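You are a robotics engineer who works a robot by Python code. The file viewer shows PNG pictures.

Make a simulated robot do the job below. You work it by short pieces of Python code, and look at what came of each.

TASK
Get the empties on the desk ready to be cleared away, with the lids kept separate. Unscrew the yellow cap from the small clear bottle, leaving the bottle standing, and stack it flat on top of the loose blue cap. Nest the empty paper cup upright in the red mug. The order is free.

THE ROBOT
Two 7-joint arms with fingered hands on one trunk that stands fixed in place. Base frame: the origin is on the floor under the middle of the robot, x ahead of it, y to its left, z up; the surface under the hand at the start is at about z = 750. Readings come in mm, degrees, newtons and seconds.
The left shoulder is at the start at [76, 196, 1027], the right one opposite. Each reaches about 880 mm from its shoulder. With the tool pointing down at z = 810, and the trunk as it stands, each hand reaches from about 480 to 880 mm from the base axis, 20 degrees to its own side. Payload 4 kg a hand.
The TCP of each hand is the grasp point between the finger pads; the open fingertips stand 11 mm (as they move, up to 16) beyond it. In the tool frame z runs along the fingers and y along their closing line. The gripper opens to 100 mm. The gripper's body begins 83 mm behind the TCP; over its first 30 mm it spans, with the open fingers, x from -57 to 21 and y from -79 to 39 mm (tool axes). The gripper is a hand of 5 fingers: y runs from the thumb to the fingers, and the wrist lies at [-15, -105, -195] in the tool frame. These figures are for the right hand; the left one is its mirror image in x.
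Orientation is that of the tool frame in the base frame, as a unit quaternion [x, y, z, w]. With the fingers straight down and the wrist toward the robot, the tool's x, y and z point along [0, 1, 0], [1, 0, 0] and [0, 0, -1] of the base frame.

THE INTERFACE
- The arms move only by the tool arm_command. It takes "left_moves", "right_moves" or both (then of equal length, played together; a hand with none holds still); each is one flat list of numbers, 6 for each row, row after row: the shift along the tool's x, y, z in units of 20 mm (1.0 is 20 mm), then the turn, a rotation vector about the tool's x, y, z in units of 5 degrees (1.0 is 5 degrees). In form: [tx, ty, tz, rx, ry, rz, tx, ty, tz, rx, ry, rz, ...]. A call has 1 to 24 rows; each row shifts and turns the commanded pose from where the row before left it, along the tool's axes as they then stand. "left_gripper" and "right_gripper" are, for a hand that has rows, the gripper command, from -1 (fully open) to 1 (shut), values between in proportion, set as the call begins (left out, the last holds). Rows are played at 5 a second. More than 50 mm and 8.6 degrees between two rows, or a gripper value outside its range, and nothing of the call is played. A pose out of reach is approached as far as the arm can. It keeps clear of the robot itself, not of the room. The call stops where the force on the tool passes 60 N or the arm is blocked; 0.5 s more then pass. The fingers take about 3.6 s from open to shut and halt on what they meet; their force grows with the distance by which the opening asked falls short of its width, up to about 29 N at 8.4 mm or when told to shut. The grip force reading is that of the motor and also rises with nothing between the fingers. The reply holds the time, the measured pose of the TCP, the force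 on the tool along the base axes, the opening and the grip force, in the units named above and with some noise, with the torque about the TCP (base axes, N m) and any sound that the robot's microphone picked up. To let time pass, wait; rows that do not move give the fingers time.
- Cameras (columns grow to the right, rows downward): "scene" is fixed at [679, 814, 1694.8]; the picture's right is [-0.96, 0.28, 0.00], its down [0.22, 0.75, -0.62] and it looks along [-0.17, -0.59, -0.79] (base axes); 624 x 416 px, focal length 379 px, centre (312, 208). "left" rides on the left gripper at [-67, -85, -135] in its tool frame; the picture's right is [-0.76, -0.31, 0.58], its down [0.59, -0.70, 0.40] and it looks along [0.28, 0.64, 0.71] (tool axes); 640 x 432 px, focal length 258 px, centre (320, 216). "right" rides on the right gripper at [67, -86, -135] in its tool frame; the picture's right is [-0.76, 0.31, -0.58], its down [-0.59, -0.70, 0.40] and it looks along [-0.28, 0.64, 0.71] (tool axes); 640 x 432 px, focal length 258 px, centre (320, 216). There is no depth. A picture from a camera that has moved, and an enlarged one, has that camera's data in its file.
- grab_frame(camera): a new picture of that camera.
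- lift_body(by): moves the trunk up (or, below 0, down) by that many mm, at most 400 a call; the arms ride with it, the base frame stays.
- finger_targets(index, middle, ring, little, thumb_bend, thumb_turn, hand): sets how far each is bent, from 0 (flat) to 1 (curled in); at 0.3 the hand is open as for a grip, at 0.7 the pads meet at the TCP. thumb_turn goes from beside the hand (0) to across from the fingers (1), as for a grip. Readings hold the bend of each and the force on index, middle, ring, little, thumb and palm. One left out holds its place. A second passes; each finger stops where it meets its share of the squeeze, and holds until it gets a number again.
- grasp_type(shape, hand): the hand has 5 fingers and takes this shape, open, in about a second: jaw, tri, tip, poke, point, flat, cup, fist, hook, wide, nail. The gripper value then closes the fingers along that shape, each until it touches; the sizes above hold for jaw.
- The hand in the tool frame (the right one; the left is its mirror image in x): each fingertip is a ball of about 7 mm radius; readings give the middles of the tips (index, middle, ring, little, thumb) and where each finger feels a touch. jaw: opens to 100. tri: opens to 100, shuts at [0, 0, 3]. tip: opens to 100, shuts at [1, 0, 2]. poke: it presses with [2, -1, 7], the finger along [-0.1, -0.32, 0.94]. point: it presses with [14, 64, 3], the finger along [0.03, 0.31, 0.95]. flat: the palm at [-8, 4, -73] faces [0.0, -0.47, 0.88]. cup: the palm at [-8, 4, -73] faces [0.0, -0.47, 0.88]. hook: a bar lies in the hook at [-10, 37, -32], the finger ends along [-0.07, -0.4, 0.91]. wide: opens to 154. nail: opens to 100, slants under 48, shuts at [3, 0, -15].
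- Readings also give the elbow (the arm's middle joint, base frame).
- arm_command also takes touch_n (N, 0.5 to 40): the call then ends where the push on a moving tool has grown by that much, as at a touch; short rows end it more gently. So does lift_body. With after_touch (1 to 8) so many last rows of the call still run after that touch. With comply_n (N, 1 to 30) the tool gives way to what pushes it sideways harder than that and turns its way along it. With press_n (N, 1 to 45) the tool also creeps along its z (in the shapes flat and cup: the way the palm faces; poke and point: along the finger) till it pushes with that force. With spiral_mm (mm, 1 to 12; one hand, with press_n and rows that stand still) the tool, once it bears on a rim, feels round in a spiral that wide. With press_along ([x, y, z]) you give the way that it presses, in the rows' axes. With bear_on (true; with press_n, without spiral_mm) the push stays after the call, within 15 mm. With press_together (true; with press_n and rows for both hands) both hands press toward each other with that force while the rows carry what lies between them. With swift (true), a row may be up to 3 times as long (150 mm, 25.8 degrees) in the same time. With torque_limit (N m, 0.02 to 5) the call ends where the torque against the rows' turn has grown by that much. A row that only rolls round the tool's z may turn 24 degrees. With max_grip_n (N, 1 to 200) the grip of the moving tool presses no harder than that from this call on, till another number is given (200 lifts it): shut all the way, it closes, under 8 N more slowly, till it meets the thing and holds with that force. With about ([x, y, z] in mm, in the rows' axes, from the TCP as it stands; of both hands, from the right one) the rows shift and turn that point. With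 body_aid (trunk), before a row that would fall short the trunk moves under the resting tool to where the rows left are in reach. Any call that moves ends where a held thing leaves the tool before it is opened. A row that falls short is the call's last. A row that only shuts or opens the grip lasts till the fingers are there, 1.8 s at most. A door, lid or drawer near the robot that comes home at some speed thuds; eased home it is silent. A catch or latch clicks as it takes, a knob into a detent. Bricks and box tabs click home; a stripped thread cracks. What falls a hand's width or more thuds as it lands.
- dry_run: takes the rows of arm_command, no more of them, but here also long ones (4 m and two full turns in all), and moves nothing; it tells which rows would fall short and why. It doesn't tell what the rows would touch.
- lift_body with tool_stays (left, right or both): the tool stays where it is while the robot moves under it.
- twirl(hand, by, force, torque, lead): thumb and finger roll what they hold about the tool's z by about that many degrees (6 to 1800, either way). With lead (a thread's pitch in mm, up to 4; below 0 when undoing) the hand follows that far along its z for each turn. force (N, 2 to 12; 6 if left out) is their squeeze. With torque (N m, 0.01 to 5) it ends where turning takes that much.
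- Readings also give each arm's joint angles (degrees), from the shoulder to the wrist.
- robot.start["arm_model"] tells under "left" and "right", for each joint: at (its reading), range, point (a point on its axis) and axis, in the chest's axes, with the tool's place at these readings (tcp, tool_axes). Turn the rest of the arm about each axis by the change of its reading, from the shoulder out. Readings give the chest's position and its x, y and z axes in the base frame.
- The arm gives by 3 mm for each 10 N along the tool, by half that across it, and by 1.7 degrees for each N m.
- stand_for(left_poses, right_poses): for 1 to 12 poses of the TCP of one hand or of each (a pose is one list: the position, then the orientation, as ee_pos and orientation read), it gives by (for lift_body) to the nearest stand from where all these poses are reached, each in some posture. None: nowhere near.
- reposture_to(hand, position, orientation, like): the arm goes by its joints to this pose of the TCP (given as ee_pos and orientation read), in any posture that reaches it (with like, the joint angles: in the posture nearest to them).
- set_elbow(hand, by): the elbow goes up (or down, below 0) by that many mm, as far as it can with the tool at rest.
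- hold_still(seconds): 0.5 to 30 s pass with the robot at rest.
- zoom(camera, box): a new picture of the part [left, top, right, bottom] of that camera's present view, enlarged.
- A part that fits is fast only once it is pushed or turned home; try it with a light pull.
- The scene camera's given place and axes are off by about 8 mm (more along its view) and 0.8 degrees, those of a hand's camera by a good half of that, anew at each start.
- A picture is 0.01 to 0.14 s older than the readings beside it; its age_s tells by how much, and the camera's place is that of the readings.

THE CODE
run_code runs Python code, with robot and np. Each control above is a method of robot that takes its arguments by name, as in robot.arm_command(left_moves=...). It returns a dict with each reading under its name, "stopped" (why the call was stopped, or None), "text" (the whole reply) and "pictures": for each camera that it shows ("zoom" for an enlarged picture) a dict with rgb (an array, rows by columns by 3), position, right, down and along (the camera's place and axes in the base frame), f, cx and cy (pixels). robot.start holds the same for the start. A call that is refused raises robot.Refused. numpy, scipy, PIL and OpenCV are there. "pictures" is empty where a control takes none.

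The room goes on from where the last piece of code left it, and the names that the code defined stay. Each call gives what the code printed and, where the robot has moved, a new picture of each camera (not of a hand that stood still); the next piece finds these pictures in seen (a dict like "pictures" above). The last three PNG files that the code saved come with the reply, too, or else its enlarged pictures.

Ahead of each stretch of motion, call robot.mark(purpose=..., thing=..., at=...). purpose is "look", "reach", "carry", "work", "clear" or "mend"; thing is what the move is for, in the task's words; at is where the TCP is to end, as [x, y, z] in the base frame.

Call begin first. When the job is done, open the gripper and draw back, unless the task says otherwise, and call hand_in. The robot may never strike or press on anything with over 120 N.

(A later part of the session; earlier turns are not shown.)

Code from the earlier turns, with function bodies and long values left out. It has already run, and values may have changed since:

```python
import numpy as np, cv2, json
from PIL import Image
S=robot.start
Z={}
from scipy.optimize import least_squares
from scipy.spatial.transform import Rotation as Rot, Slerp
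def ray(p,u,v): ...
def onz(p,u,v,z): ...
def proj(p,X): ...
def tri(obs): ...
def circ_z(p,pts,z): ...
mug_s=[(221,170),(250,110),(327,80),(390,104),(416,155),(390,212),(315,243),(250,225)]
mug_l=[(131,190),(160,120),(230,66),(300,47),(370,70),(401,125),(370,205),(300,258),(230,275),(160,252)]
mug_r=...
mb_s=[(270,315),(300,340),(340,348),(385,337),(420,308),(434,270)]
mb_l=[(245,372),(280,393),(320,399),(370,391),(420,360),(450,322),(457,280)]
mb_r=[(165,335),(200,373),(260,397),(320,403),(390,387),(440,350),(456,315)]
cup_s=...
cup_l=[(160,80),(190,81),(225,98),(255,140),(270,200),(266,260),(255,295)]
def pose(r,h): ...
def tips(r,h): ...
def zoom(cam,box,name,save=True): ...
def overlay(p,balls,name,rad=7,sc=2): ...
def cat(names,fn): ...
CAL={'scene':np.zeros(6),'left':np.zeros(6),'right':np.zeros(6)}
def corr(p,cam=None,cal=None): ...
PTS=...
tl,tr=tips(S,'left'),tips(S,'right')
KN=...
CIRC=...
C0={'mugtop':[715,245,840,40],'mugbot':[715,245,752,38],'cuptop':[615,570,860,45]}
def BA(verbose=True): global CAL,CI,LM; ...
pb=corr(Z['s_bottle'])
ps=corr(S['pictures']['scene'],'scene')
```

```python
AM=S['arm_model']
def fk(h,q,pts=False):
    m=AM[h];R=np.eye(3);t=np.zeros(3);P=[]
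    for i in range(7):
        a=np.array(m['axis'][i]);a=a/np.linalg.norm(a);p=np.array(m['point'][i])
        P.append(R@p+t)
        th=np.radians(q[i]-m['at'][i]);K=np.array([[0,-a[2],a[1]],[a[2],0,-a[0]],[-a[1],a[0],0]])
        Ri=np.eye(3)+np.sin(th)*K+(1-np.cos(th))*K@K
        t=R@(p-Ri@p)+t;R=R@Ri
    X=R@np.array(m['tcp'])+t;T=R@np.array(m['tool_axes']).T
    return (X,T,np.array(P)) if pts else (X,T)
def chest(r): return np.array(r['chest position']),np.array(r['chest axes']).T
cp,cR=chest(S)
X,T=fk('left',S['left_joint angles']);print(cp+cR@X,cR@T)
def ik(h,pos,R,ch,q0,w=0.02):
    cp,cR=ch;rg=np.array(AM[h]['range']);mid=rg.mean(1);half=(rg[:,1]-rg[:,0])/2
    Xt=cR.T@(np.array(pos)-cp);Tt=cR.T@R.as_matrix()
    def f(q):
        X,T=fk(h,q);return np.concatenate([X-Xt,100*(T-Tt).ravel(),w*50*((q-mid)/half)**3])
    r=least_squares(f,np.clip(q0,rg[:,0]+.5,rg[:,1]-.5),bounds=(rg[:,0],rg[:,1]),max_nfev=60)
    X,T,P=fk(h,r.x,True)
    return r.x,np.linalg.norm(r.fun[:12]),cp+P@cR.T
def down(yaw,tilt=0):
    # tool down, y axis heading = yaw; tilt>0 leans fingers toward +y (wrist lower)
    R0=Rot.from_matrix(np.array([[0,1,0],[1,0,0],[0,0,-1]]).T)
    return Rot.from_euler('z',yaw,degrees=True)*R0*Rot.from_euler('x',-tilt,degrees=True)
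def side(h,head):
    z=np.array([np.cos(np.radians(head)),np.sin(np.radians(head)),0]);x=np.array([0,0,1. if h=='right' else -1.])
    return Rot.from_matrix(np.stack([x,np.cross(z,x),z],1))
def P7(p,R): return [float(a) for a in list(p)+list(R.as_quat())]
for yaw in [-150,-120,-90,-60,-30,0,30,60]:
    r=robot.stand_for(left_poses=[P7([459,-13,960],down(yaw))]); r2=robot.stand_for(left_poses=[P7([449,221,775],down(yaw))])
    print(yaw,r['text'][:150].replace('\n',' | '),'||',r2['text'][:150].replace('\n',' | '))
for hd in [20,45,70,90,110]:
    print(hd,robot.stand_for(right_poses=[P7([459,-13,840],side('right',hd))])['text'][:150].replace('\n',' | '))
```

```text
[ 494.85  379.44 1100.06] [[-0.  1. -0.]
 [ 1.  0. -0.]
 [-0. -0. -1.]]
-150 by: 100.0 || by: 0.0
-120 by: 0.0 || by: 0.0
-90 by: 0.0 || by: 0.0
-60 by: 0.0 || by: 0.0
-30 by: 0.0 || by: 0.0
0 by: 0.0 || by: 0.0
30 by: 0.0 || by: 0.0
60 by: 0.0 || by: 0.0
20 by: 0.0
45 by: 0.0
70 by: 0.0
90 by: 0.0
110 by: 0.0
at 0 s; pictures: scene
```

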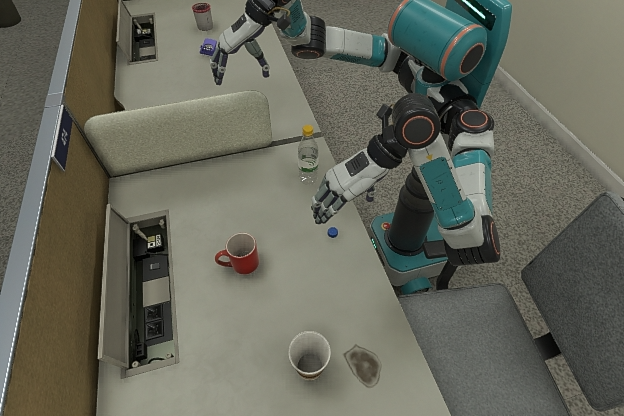

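```python
np.set_printoptions(precision=1,suppress=True,linewidth=170)
qL0=np.array(S['left_joint angles']);qR0=np.array(S['right_joint angles'])
for dz in [0,150,300]:
    ch=(cp+[0,0,dz],cR);print('== dz',dz)
    q=qL0
    for nm,p,yaws in [('cup',[619,570,850],[40,20,0,-20]),('mug',[717,249,890],[0,-20,-40]),('mughi',[717,249,970],[-20]),('cap',[459,-13,960],[-60,-90,-120,-150,-60,-30,0,30]),('blue',[449,221,775],[0,-30,-60])]:
        for y in yaws:
            q,e,P=ik('left',p,down(y),ch,q);print(nm,y,q,'err %.1f'%e,'elbow',P[3])
    q=qR0
    for hd in [30,50,70,90]:
        q,e,P=ik('right',[459,-13,840],side('right',hd),ch,q);print('R',hd,q,'err %.1f'%e,'elbow',P[3],'wrist',P[5])
```

```text
== dz 0
cup 40 [ 71.2  67.  -44.   77.1  49.4 -77.7  42.9] err 0.0 elbow [219.4 503.7 970.6]
cup 20 [ 78.7  71.8 -56.2  74.   67.3 -65.4  21. ] err 0.0 elbow [202.6 514.3 993.9]
cup 0 [ 79.   70.7 -54.3  66.1  82.7 -64.   -8.8] err 0.0 elbow [208.3 511.9 993.1]
cup -20 [ 81.5  65.5 -51.2  52.6  93.2 -72.1 -38.8] err 0.0 elbow [236.  498.5 991.3]
mug 0 [ 98.6  44.8 -76.6  80.2  65.1 -71.   36.4] err 0.0 elbow [ 339.3  416.9 1024.4]
mug -20 [ 95.2  45.  -70.3  75.   76.5 -67.5   8.7] err 0.0 elbow [ 337.4  418.6 1012.1]
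mug -40 [ 93.9  42.2 -65.7  65.2  89.2 -70.6 -20.3] err 0.0 elbow [ 347.4  405.9 1007.1]
mughi -20 [105.5  43.  -73.2  70.3  81.9 -73.3   7.1] err 0.0 elbow [ 344.1  408.8 1058.5]
cap -60 [108.3  38.5 -75.3 119.9  90.1 -69.7  24.9] err 0.0 elbow [ 358.1  386.9 1072.9]
cap -90 [102.3  35.6 -69.9 109.3 107.6 -73.4 -14.3] err 0.0 elbow [ 370.2  372.6 1045.9]
cap -120 [102.9  29.1 -71.4  96.8 122.5 -84.7 -47.7] err 0.0 elbow [ 388.2  337.8 1048.6]
cap -150 [108.8  21.4 -80.1  85.2 133.8 -97.5 -77.8] err 0.0 elbow [ 401.4  293.3 1078.7]
cap -60 [108.3  38.5 -75.3 119.9  90.1 -69.7  24.9] err 0.0 elbow [ 358.1  386.9 1072.9]
cap -30 [118.7  35.1 -84.6 125.6  78.1 -76.9  64.6] err 0.0 elbow [ 357.7  368.6 1121.9]
cap 0 [130.6  25.9 -95.2 124.2  80.  -86.8  98.9] err 0.0 elbow [ 355.4  318.8 1185.2]
cap 30 [ 139.4   14.8 -103.9  116.5   92.6  -93.7  125.6] err 0.0 elbow [ 344.4  255.4 1233.6]
blue 0 [ 74.3  73.1 -74.2 141.1  43.  -76.2  71.4] err 0.0 elbow [192.8 516.  977.9]
blue -30 [ 58.2  78.1 -56.  135.   61.5 -56.9  29.5] err 0.0 elbow [156.6 526.8 975.4]
blue -60 [ 55.8  75.7 -50.6 124.6  89.9 -56.3 -18. ] err 0.0 elbow [164.5 522.9 965.2]
R 30 [  8.3  14.6 -52.1 134.1 -68.1 -68.2 146.5] err 0.0 elbow [  79.  -259.4  688.6] wrist [237.6 -19.5 825. ]
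R 50 [ -2.4  15.7 -32.5 139.2 -37.6 -38.2 127.3] err 0.0 elbow [  23.6 -273.1  695.3] wrist [253.1 -94.8 825. ]
R 70 [ -0.9  19.9 -18.7 136.9  20.9 -28.1  86.1] err 0.0 elbow [  37.4 -303.7  702.1] wrist [ 293.5 -160.3  825. ]
R 90 [ 16.5  44.4 -30.6 128.   65.3 -14.3  67.3] err 0.0 elbow [ 126.6 -425.2  775.1] wrist [ 353.9 -208.   825. ]
== dz 150
cup 40 [ 50.2  60.3 -34.4  72.1  40.3 -63.6  45.8] err 0.0 elbow [ 211.7  485.8 1050.8]
cup 20 [ 54.2  65.5 -43.5  68.9  60.  -51.   21.4] err 0.0 elbow [ 201.8  499.7 1075.5]
cup 0 [ 54.1  63.3 -38.4  60.4  78.2 -51.4 -14.7] err 0.0 elbow [ 209.6  494.3 1069.5]
cup -20 [ 59.   56.6 -31.1  45.4  86.6 -63.4 -49.2] err 0.0 elbow [ 242.9  474.1 1062.5]
mug 0 [ 77.5  42.8 -67.7  78.7  50.9 -61.7  37.3] err 0.0 elbow [ 328.3  408.6 1080.9]
mug -20 [ 75.1  42.7 -61.7  73.5  65.4 -57.3   6.4] err 0.0 elbow [ 324.8  409.1 1073.2]
mug -40 [ 74.8  39.4 -56.3  63.5  80.5 -61.3 -26.3] err 0.0 elbow [ 335.1  394.5 1069.6]
mughi -20 [ 85.2  44.8 -65.8  75.9  70.8 -63.1   8.4] err 0.0 elbow [ 331.7  418.1 1118.7]
cap -60 [ 86.7  39.9 -78.4 124.4  67.4 -64.1  25.3] err 0.0 elbow [ 350.1  393.6 1114.6]
cap -90 [ 84.2  37.7 -73.9 113.6  91.3 -65.  -18.3] err 0.0 elbow [ 354.8  382.7 1103. ]
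cap -120 [ 87.3  31.3 -76.1 100.9 109.4 -76.  -53.9] err 0.0 elbow [ 376.6  349.2 1112.5]
cap -150 [ 94.5  23.2 -85.   89.4 121.  -88.4 -83.8] err 0.0 elbow [ 400.6  303.3 1144.4]
cap -60 [ 86.7  39.9 -78.4 124.4  67.4 -64.1  25.3] err 0.0 elbow [ 350.1  393.6 1114.6]
cap -30 [ 96.6  35.5 -90.1 130.2  51.6 -75.3  69.2] err 0.0 elbow [ 371.1  370.8 1156. ]
cap 0 [ 111.1   24.  -104.1  128.8   55.5  -87.1  108.8] err 0.0 elbow [ 396.4  308.7 1228.6]
cap 30 [ 120.7   11.3 -111.9  120.8   73.1  -92.5  139. ] err 0.0 elbow [ 400.2  235.9 1283.5]
blue 0 [ 54.5  66.7 -80.1 128.6  17.7 -63.8  78. ] err 0.1 elbow [ 191.5  499.5 1063.2]
blue -30 [ 42.   70.4 -63.2 123.2  38.8 -42.4  33. ] err 0.0 elbow [ 159.6  510.3 1064.3]
blue -60 [ 39.3  67.8 -54.1 113.7  77.9 -43.1 -26.3] err 0.0 elbow [ 163.4  504.4 1051.7]
R 30 [ -7.7   6.9 -38.3 112.3 -90.  -45.3 172. ] err 5.5 elbow [ -10.9 -218.4  844.3] wrist [237.6 -19.9 834. ]
R 50 [-15.3   0.1 -18.  115.1 -89.7  -3.2 172. ] err 0.9 elbow [ -49.8 -187.6  856.2] wrist [253.2 -95.1 826.5]
R 70 [ -2.5  25.8 -28.6 112.9  55.3   2.3  50. ] err 0.0 elbow [  28.8 -332.6  864.2] wrist [ 293.5 -160.3  825. ]
R 90 [ 29.1  48.4 -63.5 105.2  42.5  18.1  86.7] err 0.0 elbow [ 166.  -434.7  945.9] wrist [ 353.9 -208.   825. ]
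== dz 300
cup 40 [ 47.3  49.1 -40.5  51.1  35.4 -44.   46. ] err 0.0 elbow [ 236.4  442.5 1148.7]
cup 20 [ 46.1  49.3 -35.2  46.6  55.9 -36.9   8.1] err 0.0 elbow [ 232.1  445.  1148.4]
cup 0 [ 49.8  43.9 -21.1  32.4  72.8 -43.6 -40.2] err 0.0 elbow [ 257.6  426.  1147.2]
cup -20 [ 62.2  40.3 -22.9  10.6  85.5 -51.1 -78.3] err 10.2 elbow [ 303.3  408.9 1181.5]
mug 0 [ 64.   34.8 -64.9  63.7  42.  -46.5  34.8] err 0.0 elbow [ 320.9  369.4 1159.6]
mug -20 [ 61.6  33.4 -55.8  57.4  60.8 -44.   -4.6] err 0.0 elbow [ 318.8  364.  1151.2]
mug -40 [ 63.6  28.7 -48.7  44.3  78.2 -51.1 -43.9] err 0.0 elbow [ 335.7  340.7 1154.9]
mughi -20 [ 66.6  38.7 -56.3  68.1  60.8 -52.5   2.1] err 0.0 elbow [ 319.   391.  1182.1]
cap -60 [ 58.8  37.  -71.8 116.2  48.3 -59.7  14. ] err 0.0 elbow [ 298.1  379.4 1139.5]
cap -90 [ 63.1  34.9 -71.8 105.8  76.6 -60.  -29.1] err 0.0 elbow [ 316.6  368.8 1152.8]
cap -120 [ 70.4  28.9 -76.9  93.3  96.5 -70.8 -64.4] err 0.0 elbow [ 349.9  336.  1174.2]
cap -150 [ 78.9  20.6 -86.7  81.5 107.7 -83.2 -93.1] err 0.0 elbow [ 383.7  288.4 1205.7]
cap -60 [ 58.8  37.  -71.8 116.2  48.3 -59.7  14. ] err 0.0 elbow [ 298.1  379.4 1139.5]
cap -30 [ 57.1  33.3 -74.8 121.7  25.1 -75.2  52.2] err 0.0 elbow [ 299.7  360.2 1124.2]
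cap 0 [ 68.1  26.2 -89.  120.5  20.8 -94.4  90.7] err 0.0 elbow [ 345.8  320.1 1154.3]
cap 30 [  90.6   12.9 -110.9  112.9   45.4  -99.9  136.3] err 0.0 elbow [ 408.5  245.1 1256.6]
blue 0 [ 34.5  53.9 -72.7 105.3   1.1 -50.3  79.2] err 0.0 elbow [ 174.   456.4 1124.6]
blue -30 [ 29.   56.  -61.8 100.5  27.5 -29.1  28.6] err 0.0 elbow [ 155.5  465.8 1128.6]
blue -60 [ 31.1  53.9 -57.   91.4  79.2 -33.3 -44.5] err 0.0 elbow [ 167.9  458.4 1124.2]
R 30 [ -9.1  -0.3 -28.7  95.  -90.  -34.1 172. ] err 43.6 elbow [ -16.5 -179.6  995.4] wrist [245.7 -27.  899.1]
R 50 [ -8.   -3.6 -12.8  80.7  -4.4  26.6  86.5] err 0.0 elbow [  -6.7 -167.8  993.7] wrist [253.1 -94.8 825. ]
R 70 [  5.7  21.4 -38.5  78.8  17.9  28.1  87.5] err 0.0 elbow [  69.7 -303.7 1000. ] wrist [ 293.5 -160.3  825. ]
R 90 [ 28.2  33.  -68.8  70.3  23.9  39.2 100. ] err 0.0 elbow [ 176.3 -359.5 1041.4] wrist [ 353.9 -208.   825. ]
at 0 s; pictures: none, as the robot has not moved
```

```python
from scipy.interpolate import make_interp_spline, BSpline
last=S
def path(p0,R0,vias,R1,step=38,astep=7.0,n=None,rspan=(0,1),ease=0.5):
    # smooth B-spline with the vias as control points, eased at both ends
    C=np.array([p0]+[np.array(v,float) for v in vias]);k=min(2,len(C)-1)
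    t=np.r_[[0]*k,np.linspace(0,1,len(C)-k+1),[1]*k];P=BSpline(t,C,k)(np.linspace(0,1,400))
    s=np.r_[0,np.cumsum(np.linalg.norm(np.diff(P,axis=0),axis=1))];L=s[-1]
    Rs=R1 if isinstance(R1,list) else [R1]
    Rs=[R0]+Rs;an=np.r_[0,np.cumsum([np.degrees((a.inv()*b).magnitude())+1e-6 for a,b in zip(Rs[:-1],Rs[1:])])]
    sl=Slerp(an/an[-1],Rot.concatenate(Rs))
    for m in ([n] if n else range(1,200)):
        u=(np.arange(m)+.5)/m;w=np.minimum(1,np.minimum(u,1-u)/0.22*(1-ease*.6)+ease*.6);f=np.cumsum(w)/w.sum()
        d=np.diff(np.r_[0,f]).max()
        if L*d<=step and an[-1]*d/(rspan[1]-rspan[0])<=astep: break
    pos=[np.array([np.interp(x*L,s,P[:,i]) for i in range(3)]) if L>1e-6 else C[-1] for x in f]
    rot=[sl(np.clip((x-rspan[0])/(rspan[1]-rspan[0]),0,1)) for x in f]
    return list(zip(pos,rot))
def rows(p0,R0,poses):
    out=[]
    for p,R in poses:
        out+=list(R0.inv().apply(p-p0)/20)+list(np.degrees((R0.inv()*R).as_rotvec())/5);p0,R0=p,R
    return [float(a) for a in out]
def plan(h,vias,R1=None,**k):
    p0,R0=pose(last,h);ps=path(p0,R0,vias,R0 if R1 is None else R1,**k);return rows(p0,R0,ps)
def show(r,hs=('left',)):
    print('t',r['time_s'],'stopped',r['stopped'],'chest',r.get('chest position'))
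    for h in hs:
        print(h,{k[len(h)+1:]:v for k,v in r.items() if k.startswith(h+'_')})
    ex=[k for k in r if not k.startswith(('left_','right_')) and k not in ('stopped','text','time_s','pictures','chest position','chest axes','trunk travel left (down, up)')]
    if ex: print({k:r[k] for k in ex})
def do(fn,hs=('left',),**k):
    global last
    r=fn(**k);last={**last,**r};show(r,hs);return r
mv=plan('left',[[619,569,1010],[619,569,905]],down(0))
print(len(mv)//6,robot.dry_run(left_moves=mv)['text'])
p0,R0=pose(last,'left')
full=[(np.array(p,float),down(0)) for p in [[619,569,950],[619,569,846],[619,569,955],[717,249,960],[717,249,880],[717,249,950]]]
print(robot.dry_run(left_moves=rows(p0,R0,full))['text'])
```

```text
10 every row is in reach
left fingertips at the last pose, as now bent (base frame): [[674.0, 562.0, 905.0], [676.0, 579.0, 901.0], [677.0, 596.0, 905.0], [672.0, 611.0, 926.0], [561.0, 568.0, 902.0]]
every row is in reach
left fingertips at the last pose, as now bent (base frame): [[772.0, 242.0, 950.0], [774.0, 259.0, 946.0], [775.0, 276.0, 950.0], [770.0, 291.0, 971.0], [659.0, 248.0, 947.0]]
at 0 s; pictures: scene
```

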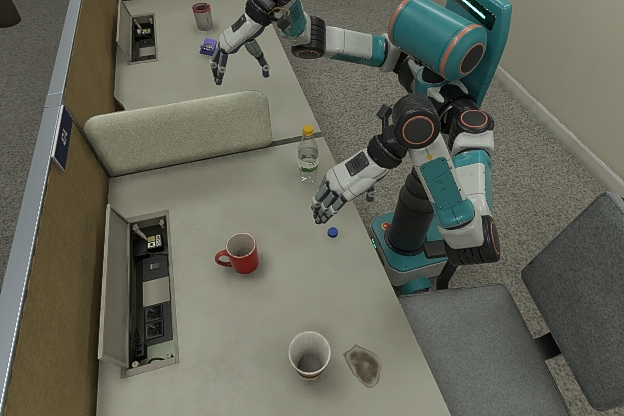

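```python
robot.mark(purpose="reach",thing="paper cup",at=[619,569,847])
r=do(robot.grasp_type,shape='tri',hand='left')
r=do(robot.arm_command,left_moves=plan('left',[[619,569,1010],[619,569,895]],down(0)))
p=zoom('left',[220,170,520,372],'l_cup2')
p=zoom('scene',[240,280,390,380],'s_cup2')
St1=last
```

```text
t 0.9 stopped None chest [55.6, 0.1, 1030.7]
left {'ee_pos': [495.5, 379.9, 1099.7], 'orientation': [0.707, 0.707, 0.0, 0.0], 'contact_force': [0.1, 0.7, 0.4], 'wrist_torque': [0.02, 0.01, -0.01], 'grip_width': 100.1, 'finger_force': 0.2, 'shape': 'tri', 'bend': [0.31, 0.3, 0.91, 0.92, 0.29, 0.98], 'finger forces': [0.0, 0.0, 0.0, 0.1, 0.0, 0.1], 'fingertips': [[-8.5, 54.2, 0.5], [9.0, 57.0, 4.7], [23.8, -15.0, -34.5], [35.6, -13.8, -42.1], [-0.4, -57.6, 2.9]], 'joint angles': [91.9, 62.4, -25.2, 103.2, 74.5, -115.2, 25.8], 'elbow': [250.4, 490.7, 1025.4]}
t 4.2 stopped None chest [55.4, 0.1, 1031.0]
left {'ee_pos': [620.5, 568.6, 894.8], 'orientation': [0.707, 0.707, -0.001, 0.0], 'contact_force': [-0.1, 0.3, 0.9], 'wrist_torque': [0.0, 0.0, 0.01], 'grip_width': 100.1, 'finger_force': 0.1, 'shape': 'tri', 'bend': [0.31, 0.3, 0.93, 0.95, 0.29, 0.98], 'finger forces': [0.0, 0.0, 0.0, 0.0, 0.1, 0.1], 'fingertips': [[-8.5, 54.2, 0.5], [9.0, 57.0, 4.7], [23.7, -16.8, -40.6], [33.2, -15.2, -47.2], [-0.4, -57.6, 2.9]], 'joint angles': [74.3, 65.5, -34.2, 65.3, 72.0, -76.5, -10.0], 'elbow': [229.2, 500.9, 979.3]}
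{"left joints allow a turn about the tool's z of": [40.0, -120.0]}
at 4 s; pictures: scene, left, l_cup2.png, s_cup2.png
```

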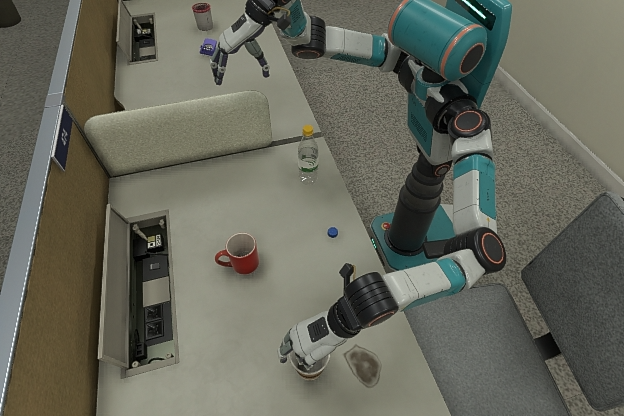

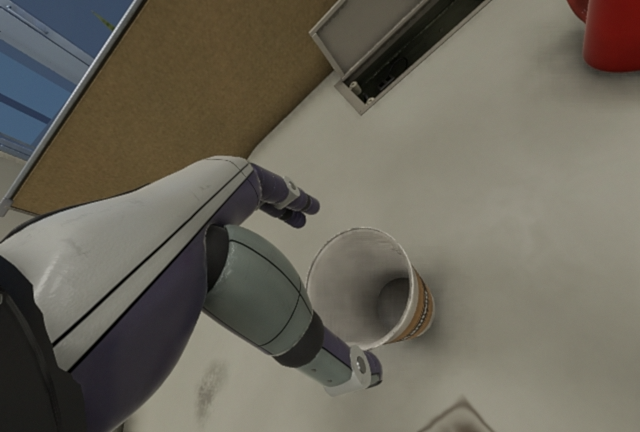

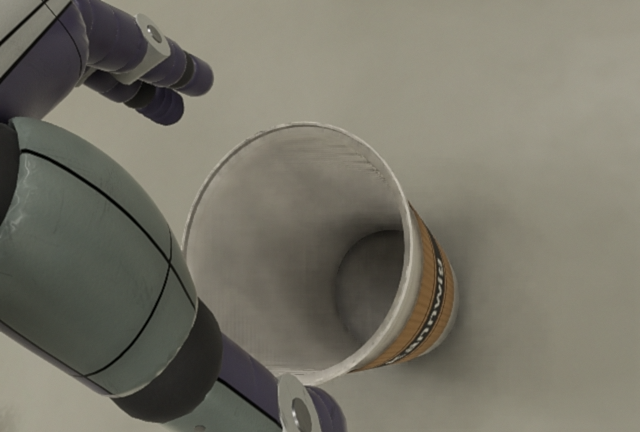

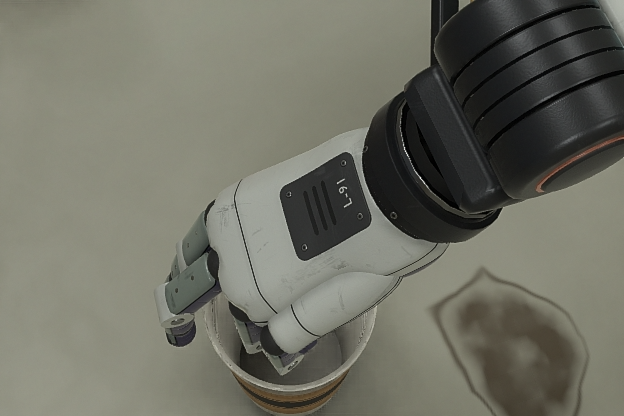

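```python
zoom('left',[305,50,410,120],'l_box3',False)
zoom('left',[520,0,640,81],'l_mug3',False)
zoom('left',[275,220,475,355],'l_cup3',False)
cat(['l_box3','l_mug3'],'o1')
def ring(c,r,n=72): 
    a=np.linspace(0,2*np.pi,n,endpoint=False);return np.stack([c[0]+r*np.cos(a),c[1]+r*np.sin(a),np.full(n,c[2])],1)
def dots(p,P,name,sc=2):
    im=cv2.resize(p['rgb'],None,fx=sc,fy=sc,interpolation=cv2.INTER_CUBIC)
    for u,v in proj(corr(p),P): cv2.circle(im,(int(round(u*sc)),int(round(v*sc))),1,(255,0,255),-1)
    Image.fromarray(im).save(name+'.png')
dots(Z['l_cup3'],ring(CI['cuptop'][:3],CI['cuptop'][3]),'o2')
```

```text
at 4 s; pictures: o1.png, o2.png
```

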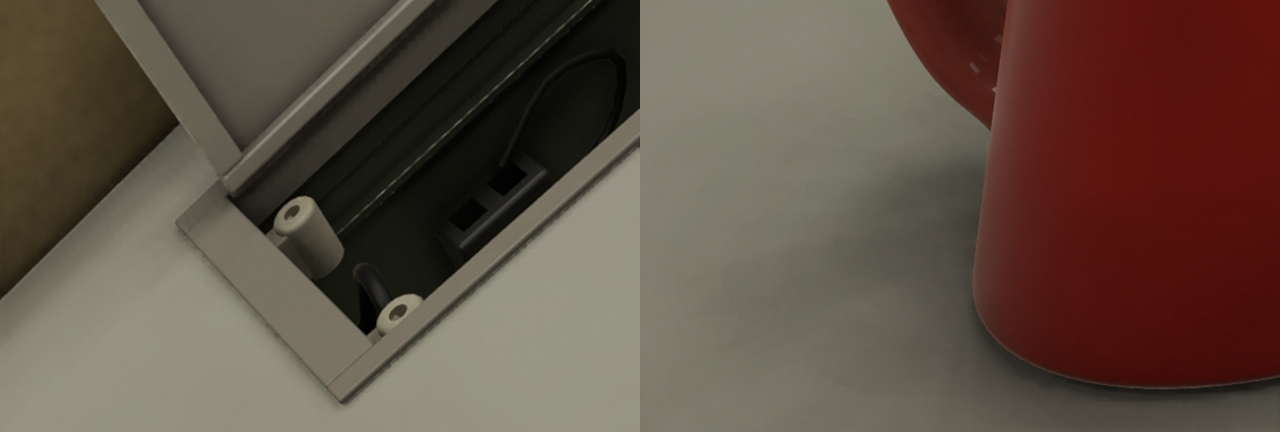

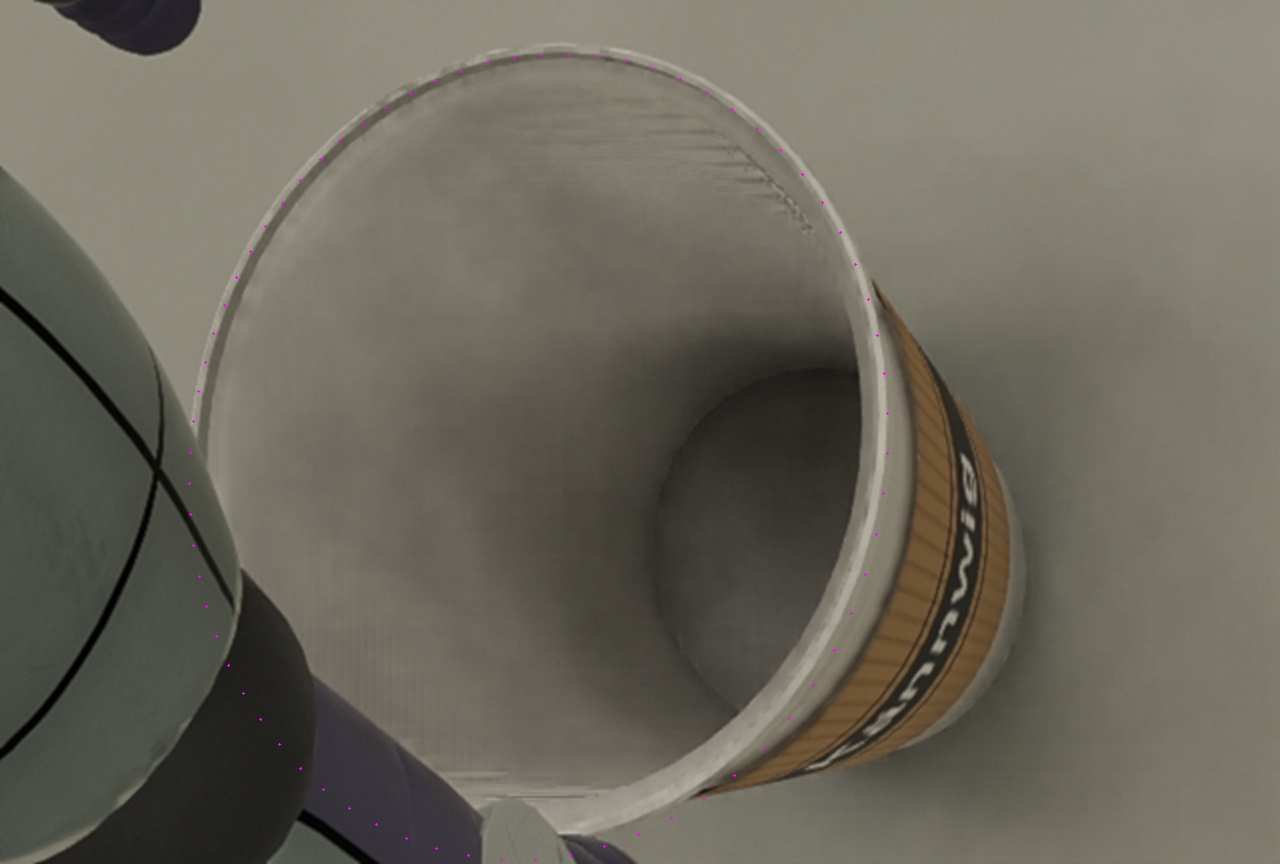

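```python
PTS['B'].append(('l_box3',341,402));PTS['C'].append(('l_box3',176,222));PTS['h3'].append(('l_box3',293,212));PTS['h4'].append(('l_box3',399,312))
CIRC['cuptop'].append(('l_cup3',[(u/2,v/2) for u,v in [(193,410),(222,290),(300,170),(420,79),(560,43),(700,80),(810,175),(875,305),(889,430),(865,555),(815,665),(740,755),(660,805)]]))
CIRC['mugbot'].append(('l_mug3',[(u-640,v) for u,v in [(978,318),(1010,353),(1080,379),(1160,388),(1240,383)]]))
BA()
```

```text
{'scene': array([-5.8,  4.8, -2.4, -0.3, -0.2, -0.2]), 'left': array([-1.9, -1.4,  2.8,  0.3, -0.4,  0.3]), 'right': array([-3.6,  4.6, -3.2, -0.3,  0. ,  0. ])}
A [917.3  -8.6 749.3] [1.9 1.4 2.2]
B [917.7 474.1 749.9] [1.8 0.8 1.6]
C [1050.9  474.3  750.2] [2.2 0.9 1.7]
D [1048.4   -8.4  750.2] [3.2 1.8 3.1]
h1 [1022.3   26.1  738.4] [2.1 1.5 2.2]
h2 [943.8  27.6 735.8] [1.9 1.4 2.1]
h3 [1022.6  445.7  739.4] [2.1 0.9 1.7]
h4 [944.  445.2 740.1] [1.8 0.8 1.7]
blue [449.4 221.  760.8] [1.1 1.3 2.6]
mugtop [717.2 248.5 842.6  39.8] [1.1 0.6 1.2 0.2]
mugbot [717.6 248.7 751.6  38.1] [1.2 0.7 1.6 0.5]
cuptop [619.9 569.7 861.4  45.2] [0.9 0.7 1.2 0.3]
res right [-1.2  1.5 -0.8 -0.8  0.   0.1]
at 4 s; pictures: none, as the robot has not moved
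```

```python
robot.mark(purpose="reach",thing="paper cup",at=[621,570,849])
r=do(robot.arm_command,left_moves=plan('left',[[620.7,569.7,849]],down(0),step=12),touch_n=4)
if r['stopped'] is None:
    r=do(robot.arm_command,left_moves=[0]*6,left_gripper=1,max_grip_n=4)
    print(r['text'])
p=zoom('left',[230,170,560,393],'l_cup4')
p=zoom('scene',[240,290,390,390],'s_cup4')
```

```text
t 6.5 stopped None chest [55.7, 0.1, 1031.0]
left {'ee_pos': [620.5, 570.1, 849.8], 'orientation': [0.707, 0.707, -0.001, 0.0], 'contact_force': [0.1, 0.2, 0.1], 'wrist_torque': [-0.01, 0.01, 0.01], 'grip_width': 100.1, 'finger_force': 0.1, 'shape': 'tri', 'bend': [0.31, 0.3, 0.93, 0.95, 0.29, 0.98], 'finger forces': [0.0, 0.0, 0.0, 0.1, 0.0, 0.1], 'fingertips': [[-8.5, 54.2, 0.5], [9.0, 57.0, 4.7], [23.7, -16.8, -40.6], [33.2, -15.2, -47.2], [-0.4, -57.6, 2.9]], 'joint angles': [67.3, 66.3, -33.5, 66.2, 73.6, -70.6, -10.3], 'elbow': [219.4, 507.1, 963.6]}
{"left joints allow a turn about the tool's z of": [40.0, -120.0]}
t 8.2 stopped None chest [55.7, 0.2, 1031.0]
left {'ee_pos': [620.2, 570.4, 849.8], 'orientation': [0.707, 0.707, -0.001, 0.0], 'contact_force': [-0.5, 0.2, 0.3], 'mean force': [0.03, -0.17, 0.21], 'wrist_torque': [0.01, 0.02, -0.02], 'grip_width': 86.8, 'finger_force': 3.6, 'shape': 'tri', 'bend': [0.33, 0.41, 0.96, 0.98, 0.34, 0.98], 'finger forces': [0.6, 1.7, 0.0, 0.1, 2.4, 0.0], 'fingertips': [[-9.2, 52.7, 1.2], [8.5, 43.5, 4.0], [22.6, -18.1, -45.6], [31.7, -17.1, -52.6], [-0.3, -50.2, 4.0]], 'touch': [[-6.9, 40.7, -12.2], [8.1, 37.9, 3.5], None, None, [0.5, -43.4, 3.5]], 'joint angles': [67.3, 66.3, -33.5, 66.1, 73.6, -70.6, -10.2], 'elbow': [219.0, 504.7, 965.5]}
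{"left joints allow a turn about the tool's z of": [40.0, -120.0]}
time_s: 8.2
left_ee_pos: [620.2, 570.4, 849.8]
left_orientation: [0.707, 0.707, -0.001, 0.0]
left_contact_force: [-0.5, 0.2, 0.3]
left_mean force: [0.03, -0.17, 0.21]
left_wrist_torque: [0.01, 0.02, -0.02]
left_grip_width: 86.8
left_finger_force: 3.6
left_shape: tri
left_bend: [0.33, 0.41, 0.96, 0.98, 0.34, 0.98]
left_finger forces: [0.6, 1.7, 0.0, 0.1, 2.4, 0.0]
left_fingertips: [[-9.2, 52.7, 1.2], [8.5, 43.5, 4.0], [22.6, -18.1, -45.6], [31.7, -17.1, -52.6], [-0.3, -50.2, 4.0]]
left_touch: [[-6.9, 40.7, -12.2], [8.1, 37.9, 3.5], -, -, [0.5, -43.4, 3.5]]
left_joint angles: [67.3, 66.3, -33.5, 66.1, 73.6, -70.6, -10.2]
left_elbow: [219.0, 504.7, 965.5]
right_ee_pos: [624.7, -1.5, 1169.3]
right_orientation: [0.707, 0.707, -0.001, 0.0]
right_contact_force: [0.3, -0.1, -1.1]
right_mean force: [-0.01, 0.2, 0.03]
right_wrist_torque: [0.0, 0.02, 0.01]
right_grip_width: 99.9
right_finger_force: 0.0
right_shape: jaw
right_bend: [0.3, 0.3, 0.3, 0.3, 0.3, 0.98]
right_finger forces: [0.0, 0.0, 0.1, 0.0, 0.0, 0.0]
right_fingertips: [[5.8, 55.1, 0.3], [-11.2, 57.6, 4.4], [-28.1, 57.7, -0.4], [-43.0, 53.3, -21.5], [-0.9, -58.1, 3.2]]
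right_joint angles: [115.1, 4.3, -44.9, 66.2, 48.0, -115.2, 42.7]
right_elbow: [405.0, -199.7, 1133.9]
left joints allow a turn about the tool's z of: [40.0, -120.0]
trunk travel left (down, up): [-228.0, 519.0]
chest position: [55.7, 0.2, 1031.0]
chest axes: [[0.9824, 0.0001, -0.1866], [-0.0002, 1.0, -0.0002], [0.1866, 0.0002, 0.9824]]
at 8 s; pictures: scene, left, l_cup4.png, s_cup4.png
```

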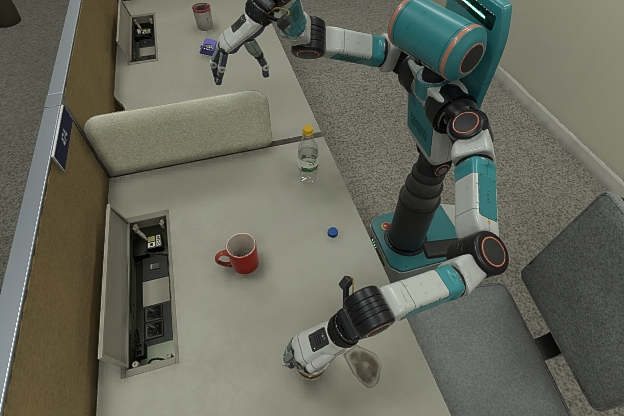

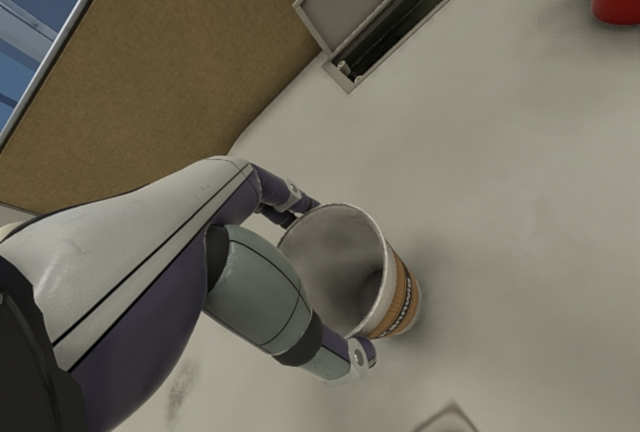

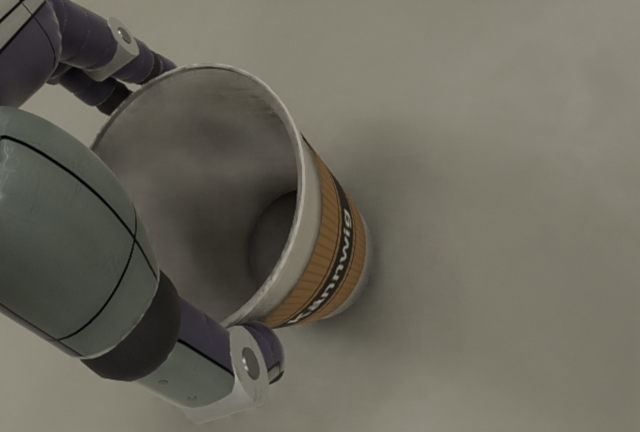

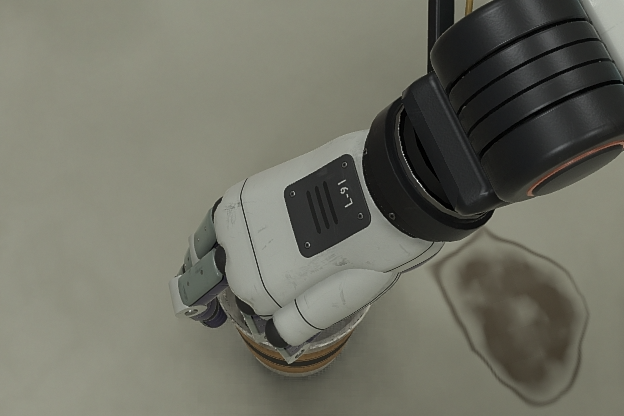

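```python
robot.mark(purpose="carry",thing="paper cup",at=[719,249,900])
p0,R0=pose(last,'left')
vias=[[p0[0],p0[1],985],[719.3,248.5,1010],[719.3,248.5,960]]
for p,_ in path(p0,R0,vias,down(0),step=36): print(p,end=' ')
r=do(robot.arm_command,left_moves=plan('left',vias,down(0),step=36))
p=zoom('left',[265,190,495,345],'l_cup5')
p=zoom('scene',[165,185,315,285],'s_cup5')
```

```text
[620.3 569.9 863.8] [621.2 567.3 884.9] [623.6 559.4 912.2] [628.9 542.2 941.5] [636.4 517.7 964.3] [645.4 488.6 980.2] [655.1 457.1 990.3] [665.1 424.7 996. ] [675.2 391.8 998.7] [685.3 358.9 999.9] [695.4 326.  999.3] [705.5 293.3 995.4] [713.5 267.3 986.9] [718.2 252.  973.3] [719.3 248.5 960. ] t 11.7 stopped None chest [55.7, 0.0, 1030.8]
left {'ee_pos': [717.6, 247.1, 959.3], 'orientation': [0.707, 0.707, 0.001, 0.001], 'contact_force': [0.9, 0.6, 0.0], 'wrist_torque': [0.02, 0.02, 0.01], 'grip_width': 71.2, 'finger_force': 4.5, 'shape': 'tri', 'bend': [0.38, 0.43, 0.99, 1.0, 0.39, 0.99], 'finger forces': [0.3, 2.6, 0.1, 0.0, 2.9, 0.1], 'fingertips': [[-9.6, 49.0, 2.2], [9.3, 41.8, 3.4], [23.1, -18.8, -50.1], [31.8, -18.7, -58.3], [-0.3, -47.0, 3.3]], 'touch': [None, [8.0, 36.3, 2.9], None, None, [0.3, -41.6, 2.1]], 'joint angles': [89.4, 36.1, -46.4, 77.4, 51.6, -90.0, 26.3], 'elbow': [366.0, 382.5, 988.2]}
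{"left joints allow a turn about the tool's z of": [70.0, -100.0]}
at 12 s; pictures: scene, left, l_cup5.png, s_cup5.png
```

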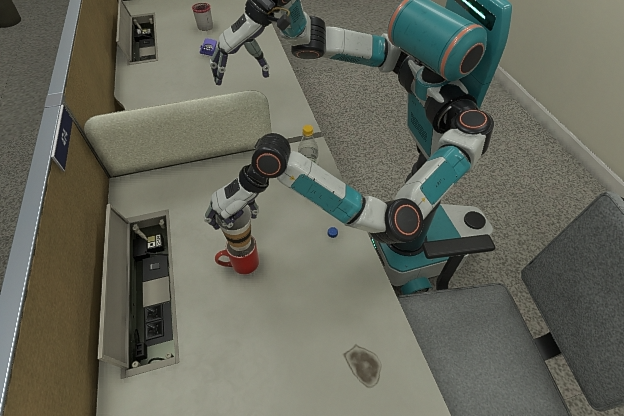

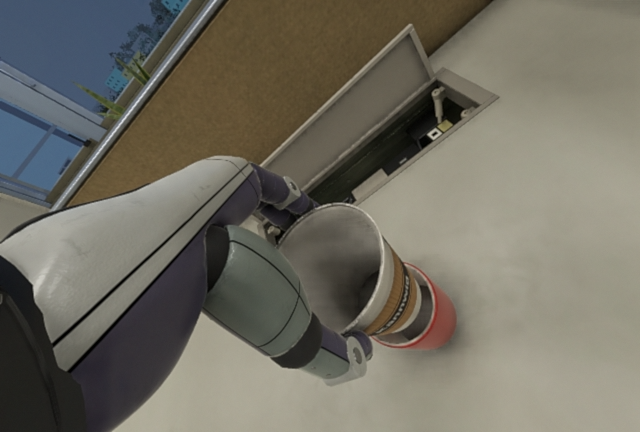

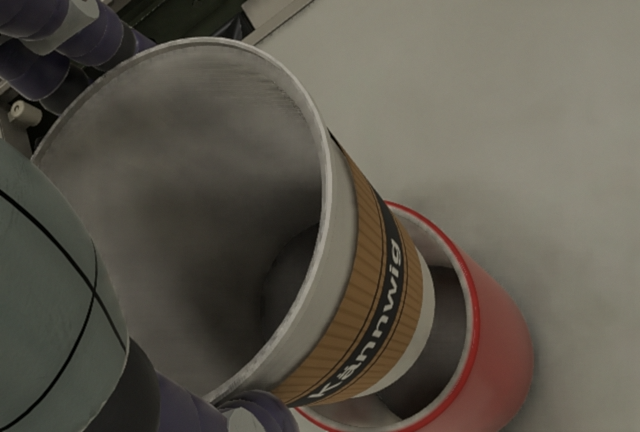

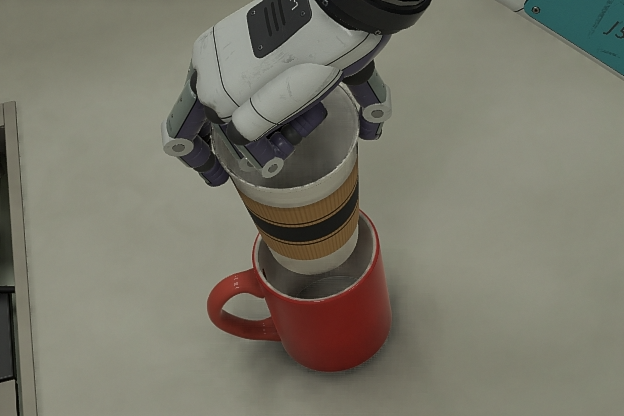

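```python
def fitc(obs,x0,fixr=None):
    def f(q):
        res=[]
        for n,pts in obs:
            p=corr(Z[n]);P=np.array([onz(p,u,v,q[2])[:2] for u,v in pts]);res.append(np.linalg.norm(P-q[:2],axis=1)-q[3])
        if fixr: res.append([(q[3]-fixr)*2])
        return np.concatenate(res)
    r=least_squares(f,x0);return r.x,np.abs(r.fun).max()
print('cup bottom',fitc([('l_cup5',[(430,272),(435,305),(428,340),(410,367),(385,387)]),('s_cup5',[(274,258),(290,271),(312,275),(335,268),(352,252)])],[717,248,860,30],30.3))
print('cup top',fitc([('l_cup5',[(33,155),(70,101),(130,58),(205,37),(275,60),(320,120),(334,200),(318,280),(280,345),(235,388)]),('s_cup5',[(212,140),(225,170),(255,189),(290,192),(325,180),(352,155),(360,120)])],[717,248,970,45]))
print('mug top',fitc([('l_cup5',[(390,201),(430,221),(462,258),(479,310),(473,365),(448,408)]),('s_cup5',[(253,260),(265,285),(285,300),(310,304),(345,294),(372,268),(380,240),(368,217)])],[717,248,843,40]))
p0,R0=pose(last,'left')
dots(Z['l_cup5'],np.vstack([ring(CI['mugtop'][:3],CI['mugtop'][3]),ring(p0+[-2.3,0,11.6],45.2),ring(p0+[-2.3,0,-99.5],30.3)]),'o1')
```

```text
cup bottom (array([717.1, 247.4, 860.1,  29.8]), np.float64(1.8642215414472325))
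cup top (array([716.1, 247.4, 970.2,  43.6]), np.float64(2.5022978465829766))
mug top (array([717.2, 248.3, 843.5,  39.8]), np.float64(0.9165950815768227))
at 12 s; pictures: o1.png
```

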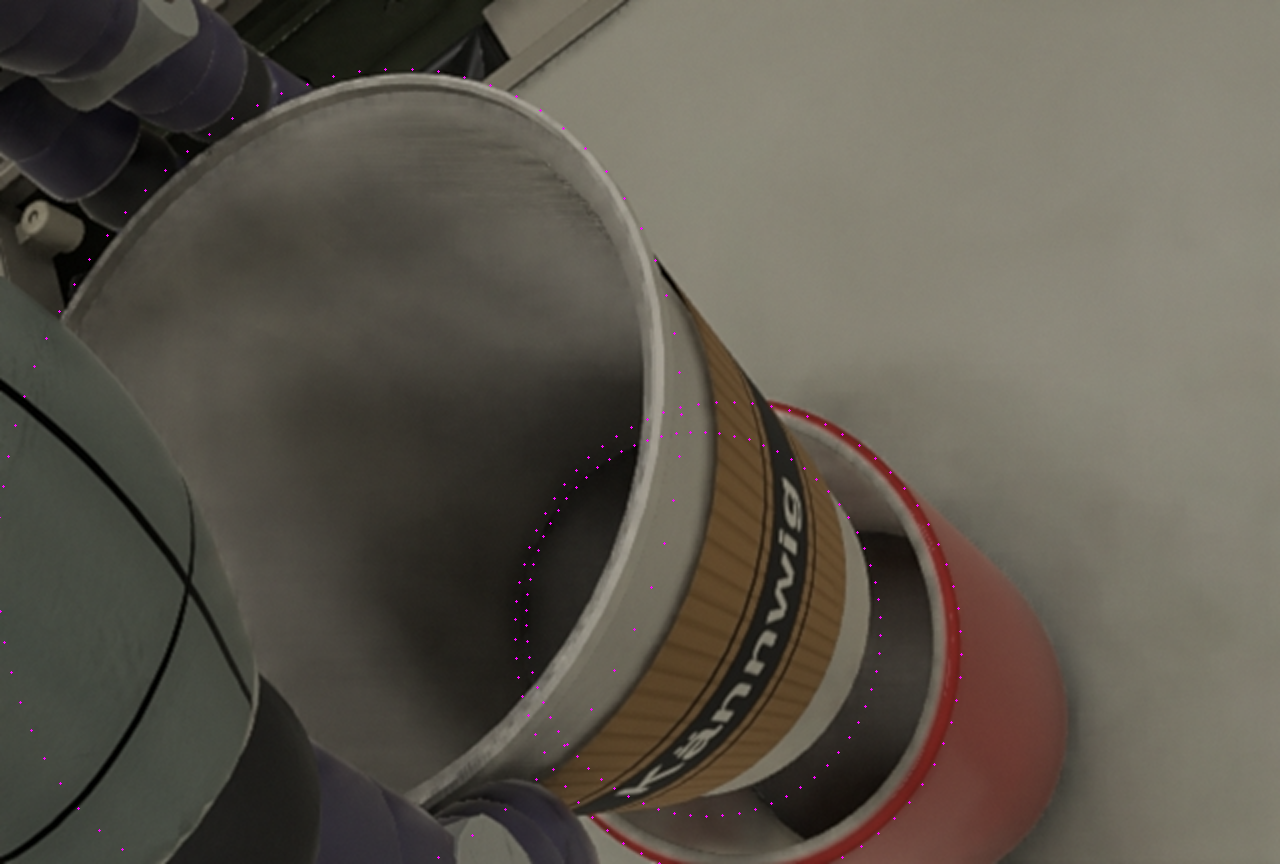

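```python
robot.mark(purpose="carry",thing="paper cup into the red mug",at=[718,248,900])
p0,R0=pose(last,'left')
zs=[950,940,930,920,914,910]+list(np.arange(908,889,-2.))
r=do(robot.arm_command,left_moves=rows(p0,R0,[(np.array([718.1,248.1,z]),down(0)) for z in zs]),touch_n=1.5,max_grip_n=3)
p=zoom('left',[265,190,495,345],'l_cup6')
p=zoom('scene',[165,185,315,285],'s_cup6')
```

```text
t 15.1 stopped stopped in row 11 (left hand): the force on the tool changed by as much as was asked; the commanded pose now lies on the row's line, as far along as the tool got chest [55.7, 0.0, 1030.8]
left {'ee_pos': [718.5, 248.6, 904.0], 'orientation': [0.706, 0.708, 0.001, 0.002], 'contact_force': [0.0, -0.4, -0.8], 'wrist_torque': [0.01, 0.0, 0.0], 'grip_width': 74.5, 'finger_force': 2.5, 'shape': 'tri', 'bend': [0.37, 0.45, 0.98, 1.0, 0.39, 0.99], 'finger forces': [1.7, 3.1, 0.0, 0.0, 4.6, 0.0], 'fingertips': [[-8.5, 47.1, 3.2], [8.7, 39.1, 4.2], [22.4, -18.2, -49.1], [31.7, -16.2, -56.7], [-0.3, -47.0, 3.3]], 'touch': [[-6.5, 36.8, -12.3], [7.4, 34.2, 2.8], None, None, [-0.2, -41.0, 1.9]], 'joint angles': [83.0, 37.6, -46.4, 80.1, 49.7, -85.3, 27.6], 'elbow': [354.2, 388.8, 960.2]}
{"left joints allow a turn about the tool's z of": [80.0, -100.0], 'stopped in row 11 (left hand)': "the force on the tool changed by as much as was asked; the commanded pose now lies on the row's line, as far along as the tool got"}
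at 15 s; pictures: scene, left, l_cup6.png, s_cup6.png
```

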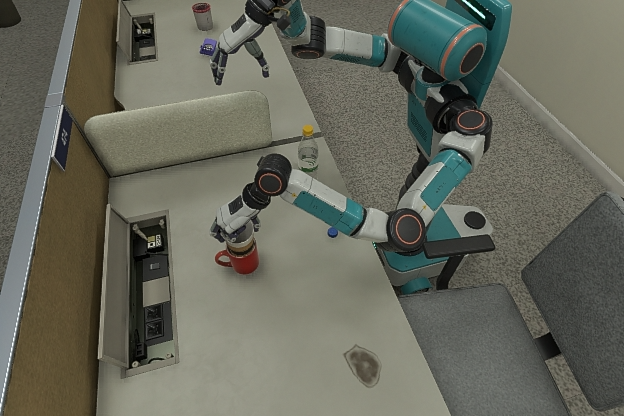

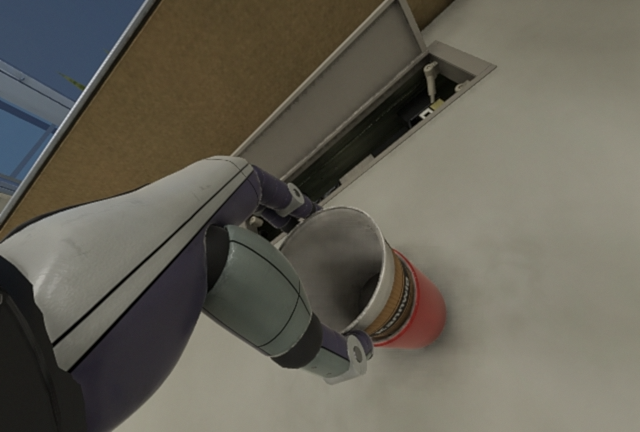

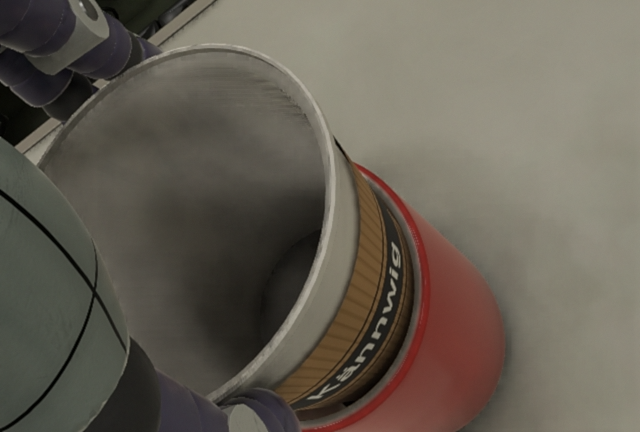

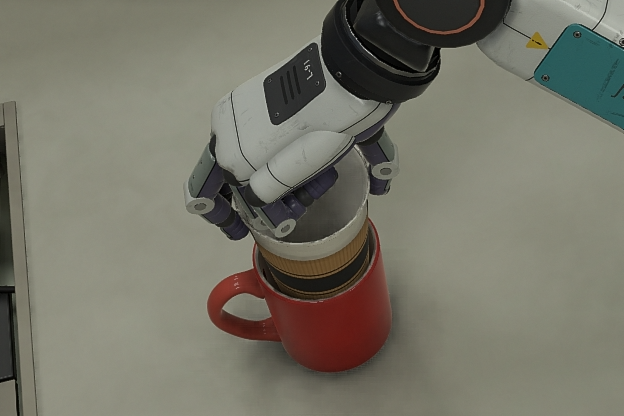

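```python
p=zoom('left',[310,240,480,355],'l_cup7')
p=zoom('scene',[205,225,280,275],'s_cup7')
```

```text
at 15 s; pictures: l_cup7.png, s_cup7.png
```

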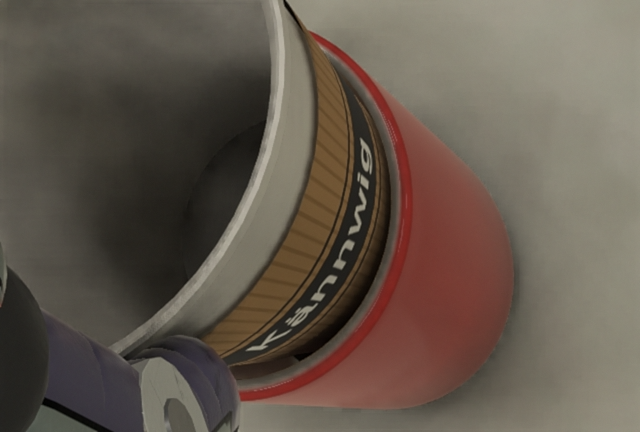

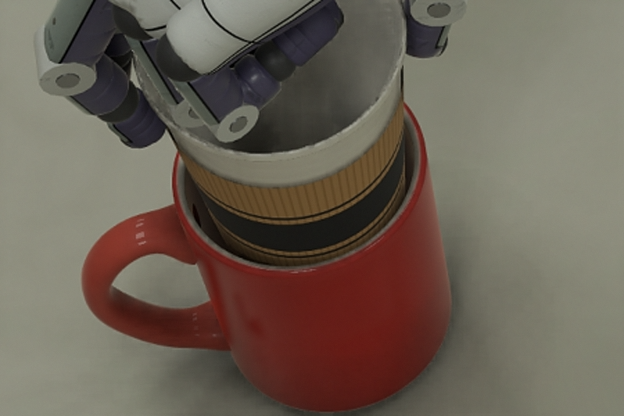

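```python
def fitzr(obs,c,z0):
    def f(q):
        res=[]
        for n,pts in obs:
            p=corr(Z[n]);P=np.array([onz(p,u,v,q[0])[:2] for u,v in pts]);res.append(np.linalg.norm(P-c,axis=1)-q[1])
        return np.concatenate(res)
    r=least_squares(f,[z0,35]);return r.x,round(np.abs(r.fun).max(),2)
c=CI['cuptop'][:2];H=lambda L:[(u/2,v/2) for u,v in L]
print('sleeve top',fitzr([('l_cup3',H([(897,335),(916,450),(900,570),(850,670),(780,745)])),('l_cup',[(290,165),(303,225),(293,290)])],c,835))
print('sleeve bot',fitzr([('l_cup3',H([(1003,500),(1010,570),(995,640),(955,705)])),('l_cup',[(393,220),(402,270),(390,325),(360,362)]),('s_cup',[(245,346),(280,353),(315,345)])],c,775))
print('bot',fitzr([('l_cup3',H([(1017,510),(1026,570),(1012,645),(975,705)])),('s_cup',[(250,353),(280,359),(310,353)])],c,750))
print('mug inner',fitzr([('r_mug',[(118,155),(270,52),(458,175),(300,274),(180,248),(160,81)])],CI['mugtop'][:2],842))
p=corr(Z['s_cup7'])
for u,v in [(186,195),(207,215),(405,195),(419,170)]: print(onz(p,u,v,843)-[717.2,248.4,0])
```

```text
sleeve top (array([839.7,  41.3]), np.float64(0.56))
sleeve bot (array([771.5,  33.6]), np.float64(0.29))
bot (array([759. ,  32.6]), np.float64(0.22))
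mug inner (array([842.4,  36.2]), np.float64(0.81))
[ 36.    0.8 843. ]
[ 30.7  10.  843. ]
[-30.4  19.9 843. ]
[-36.4  12.  843. ]
at 15 s; pictures: none, as the robot has not moved
```

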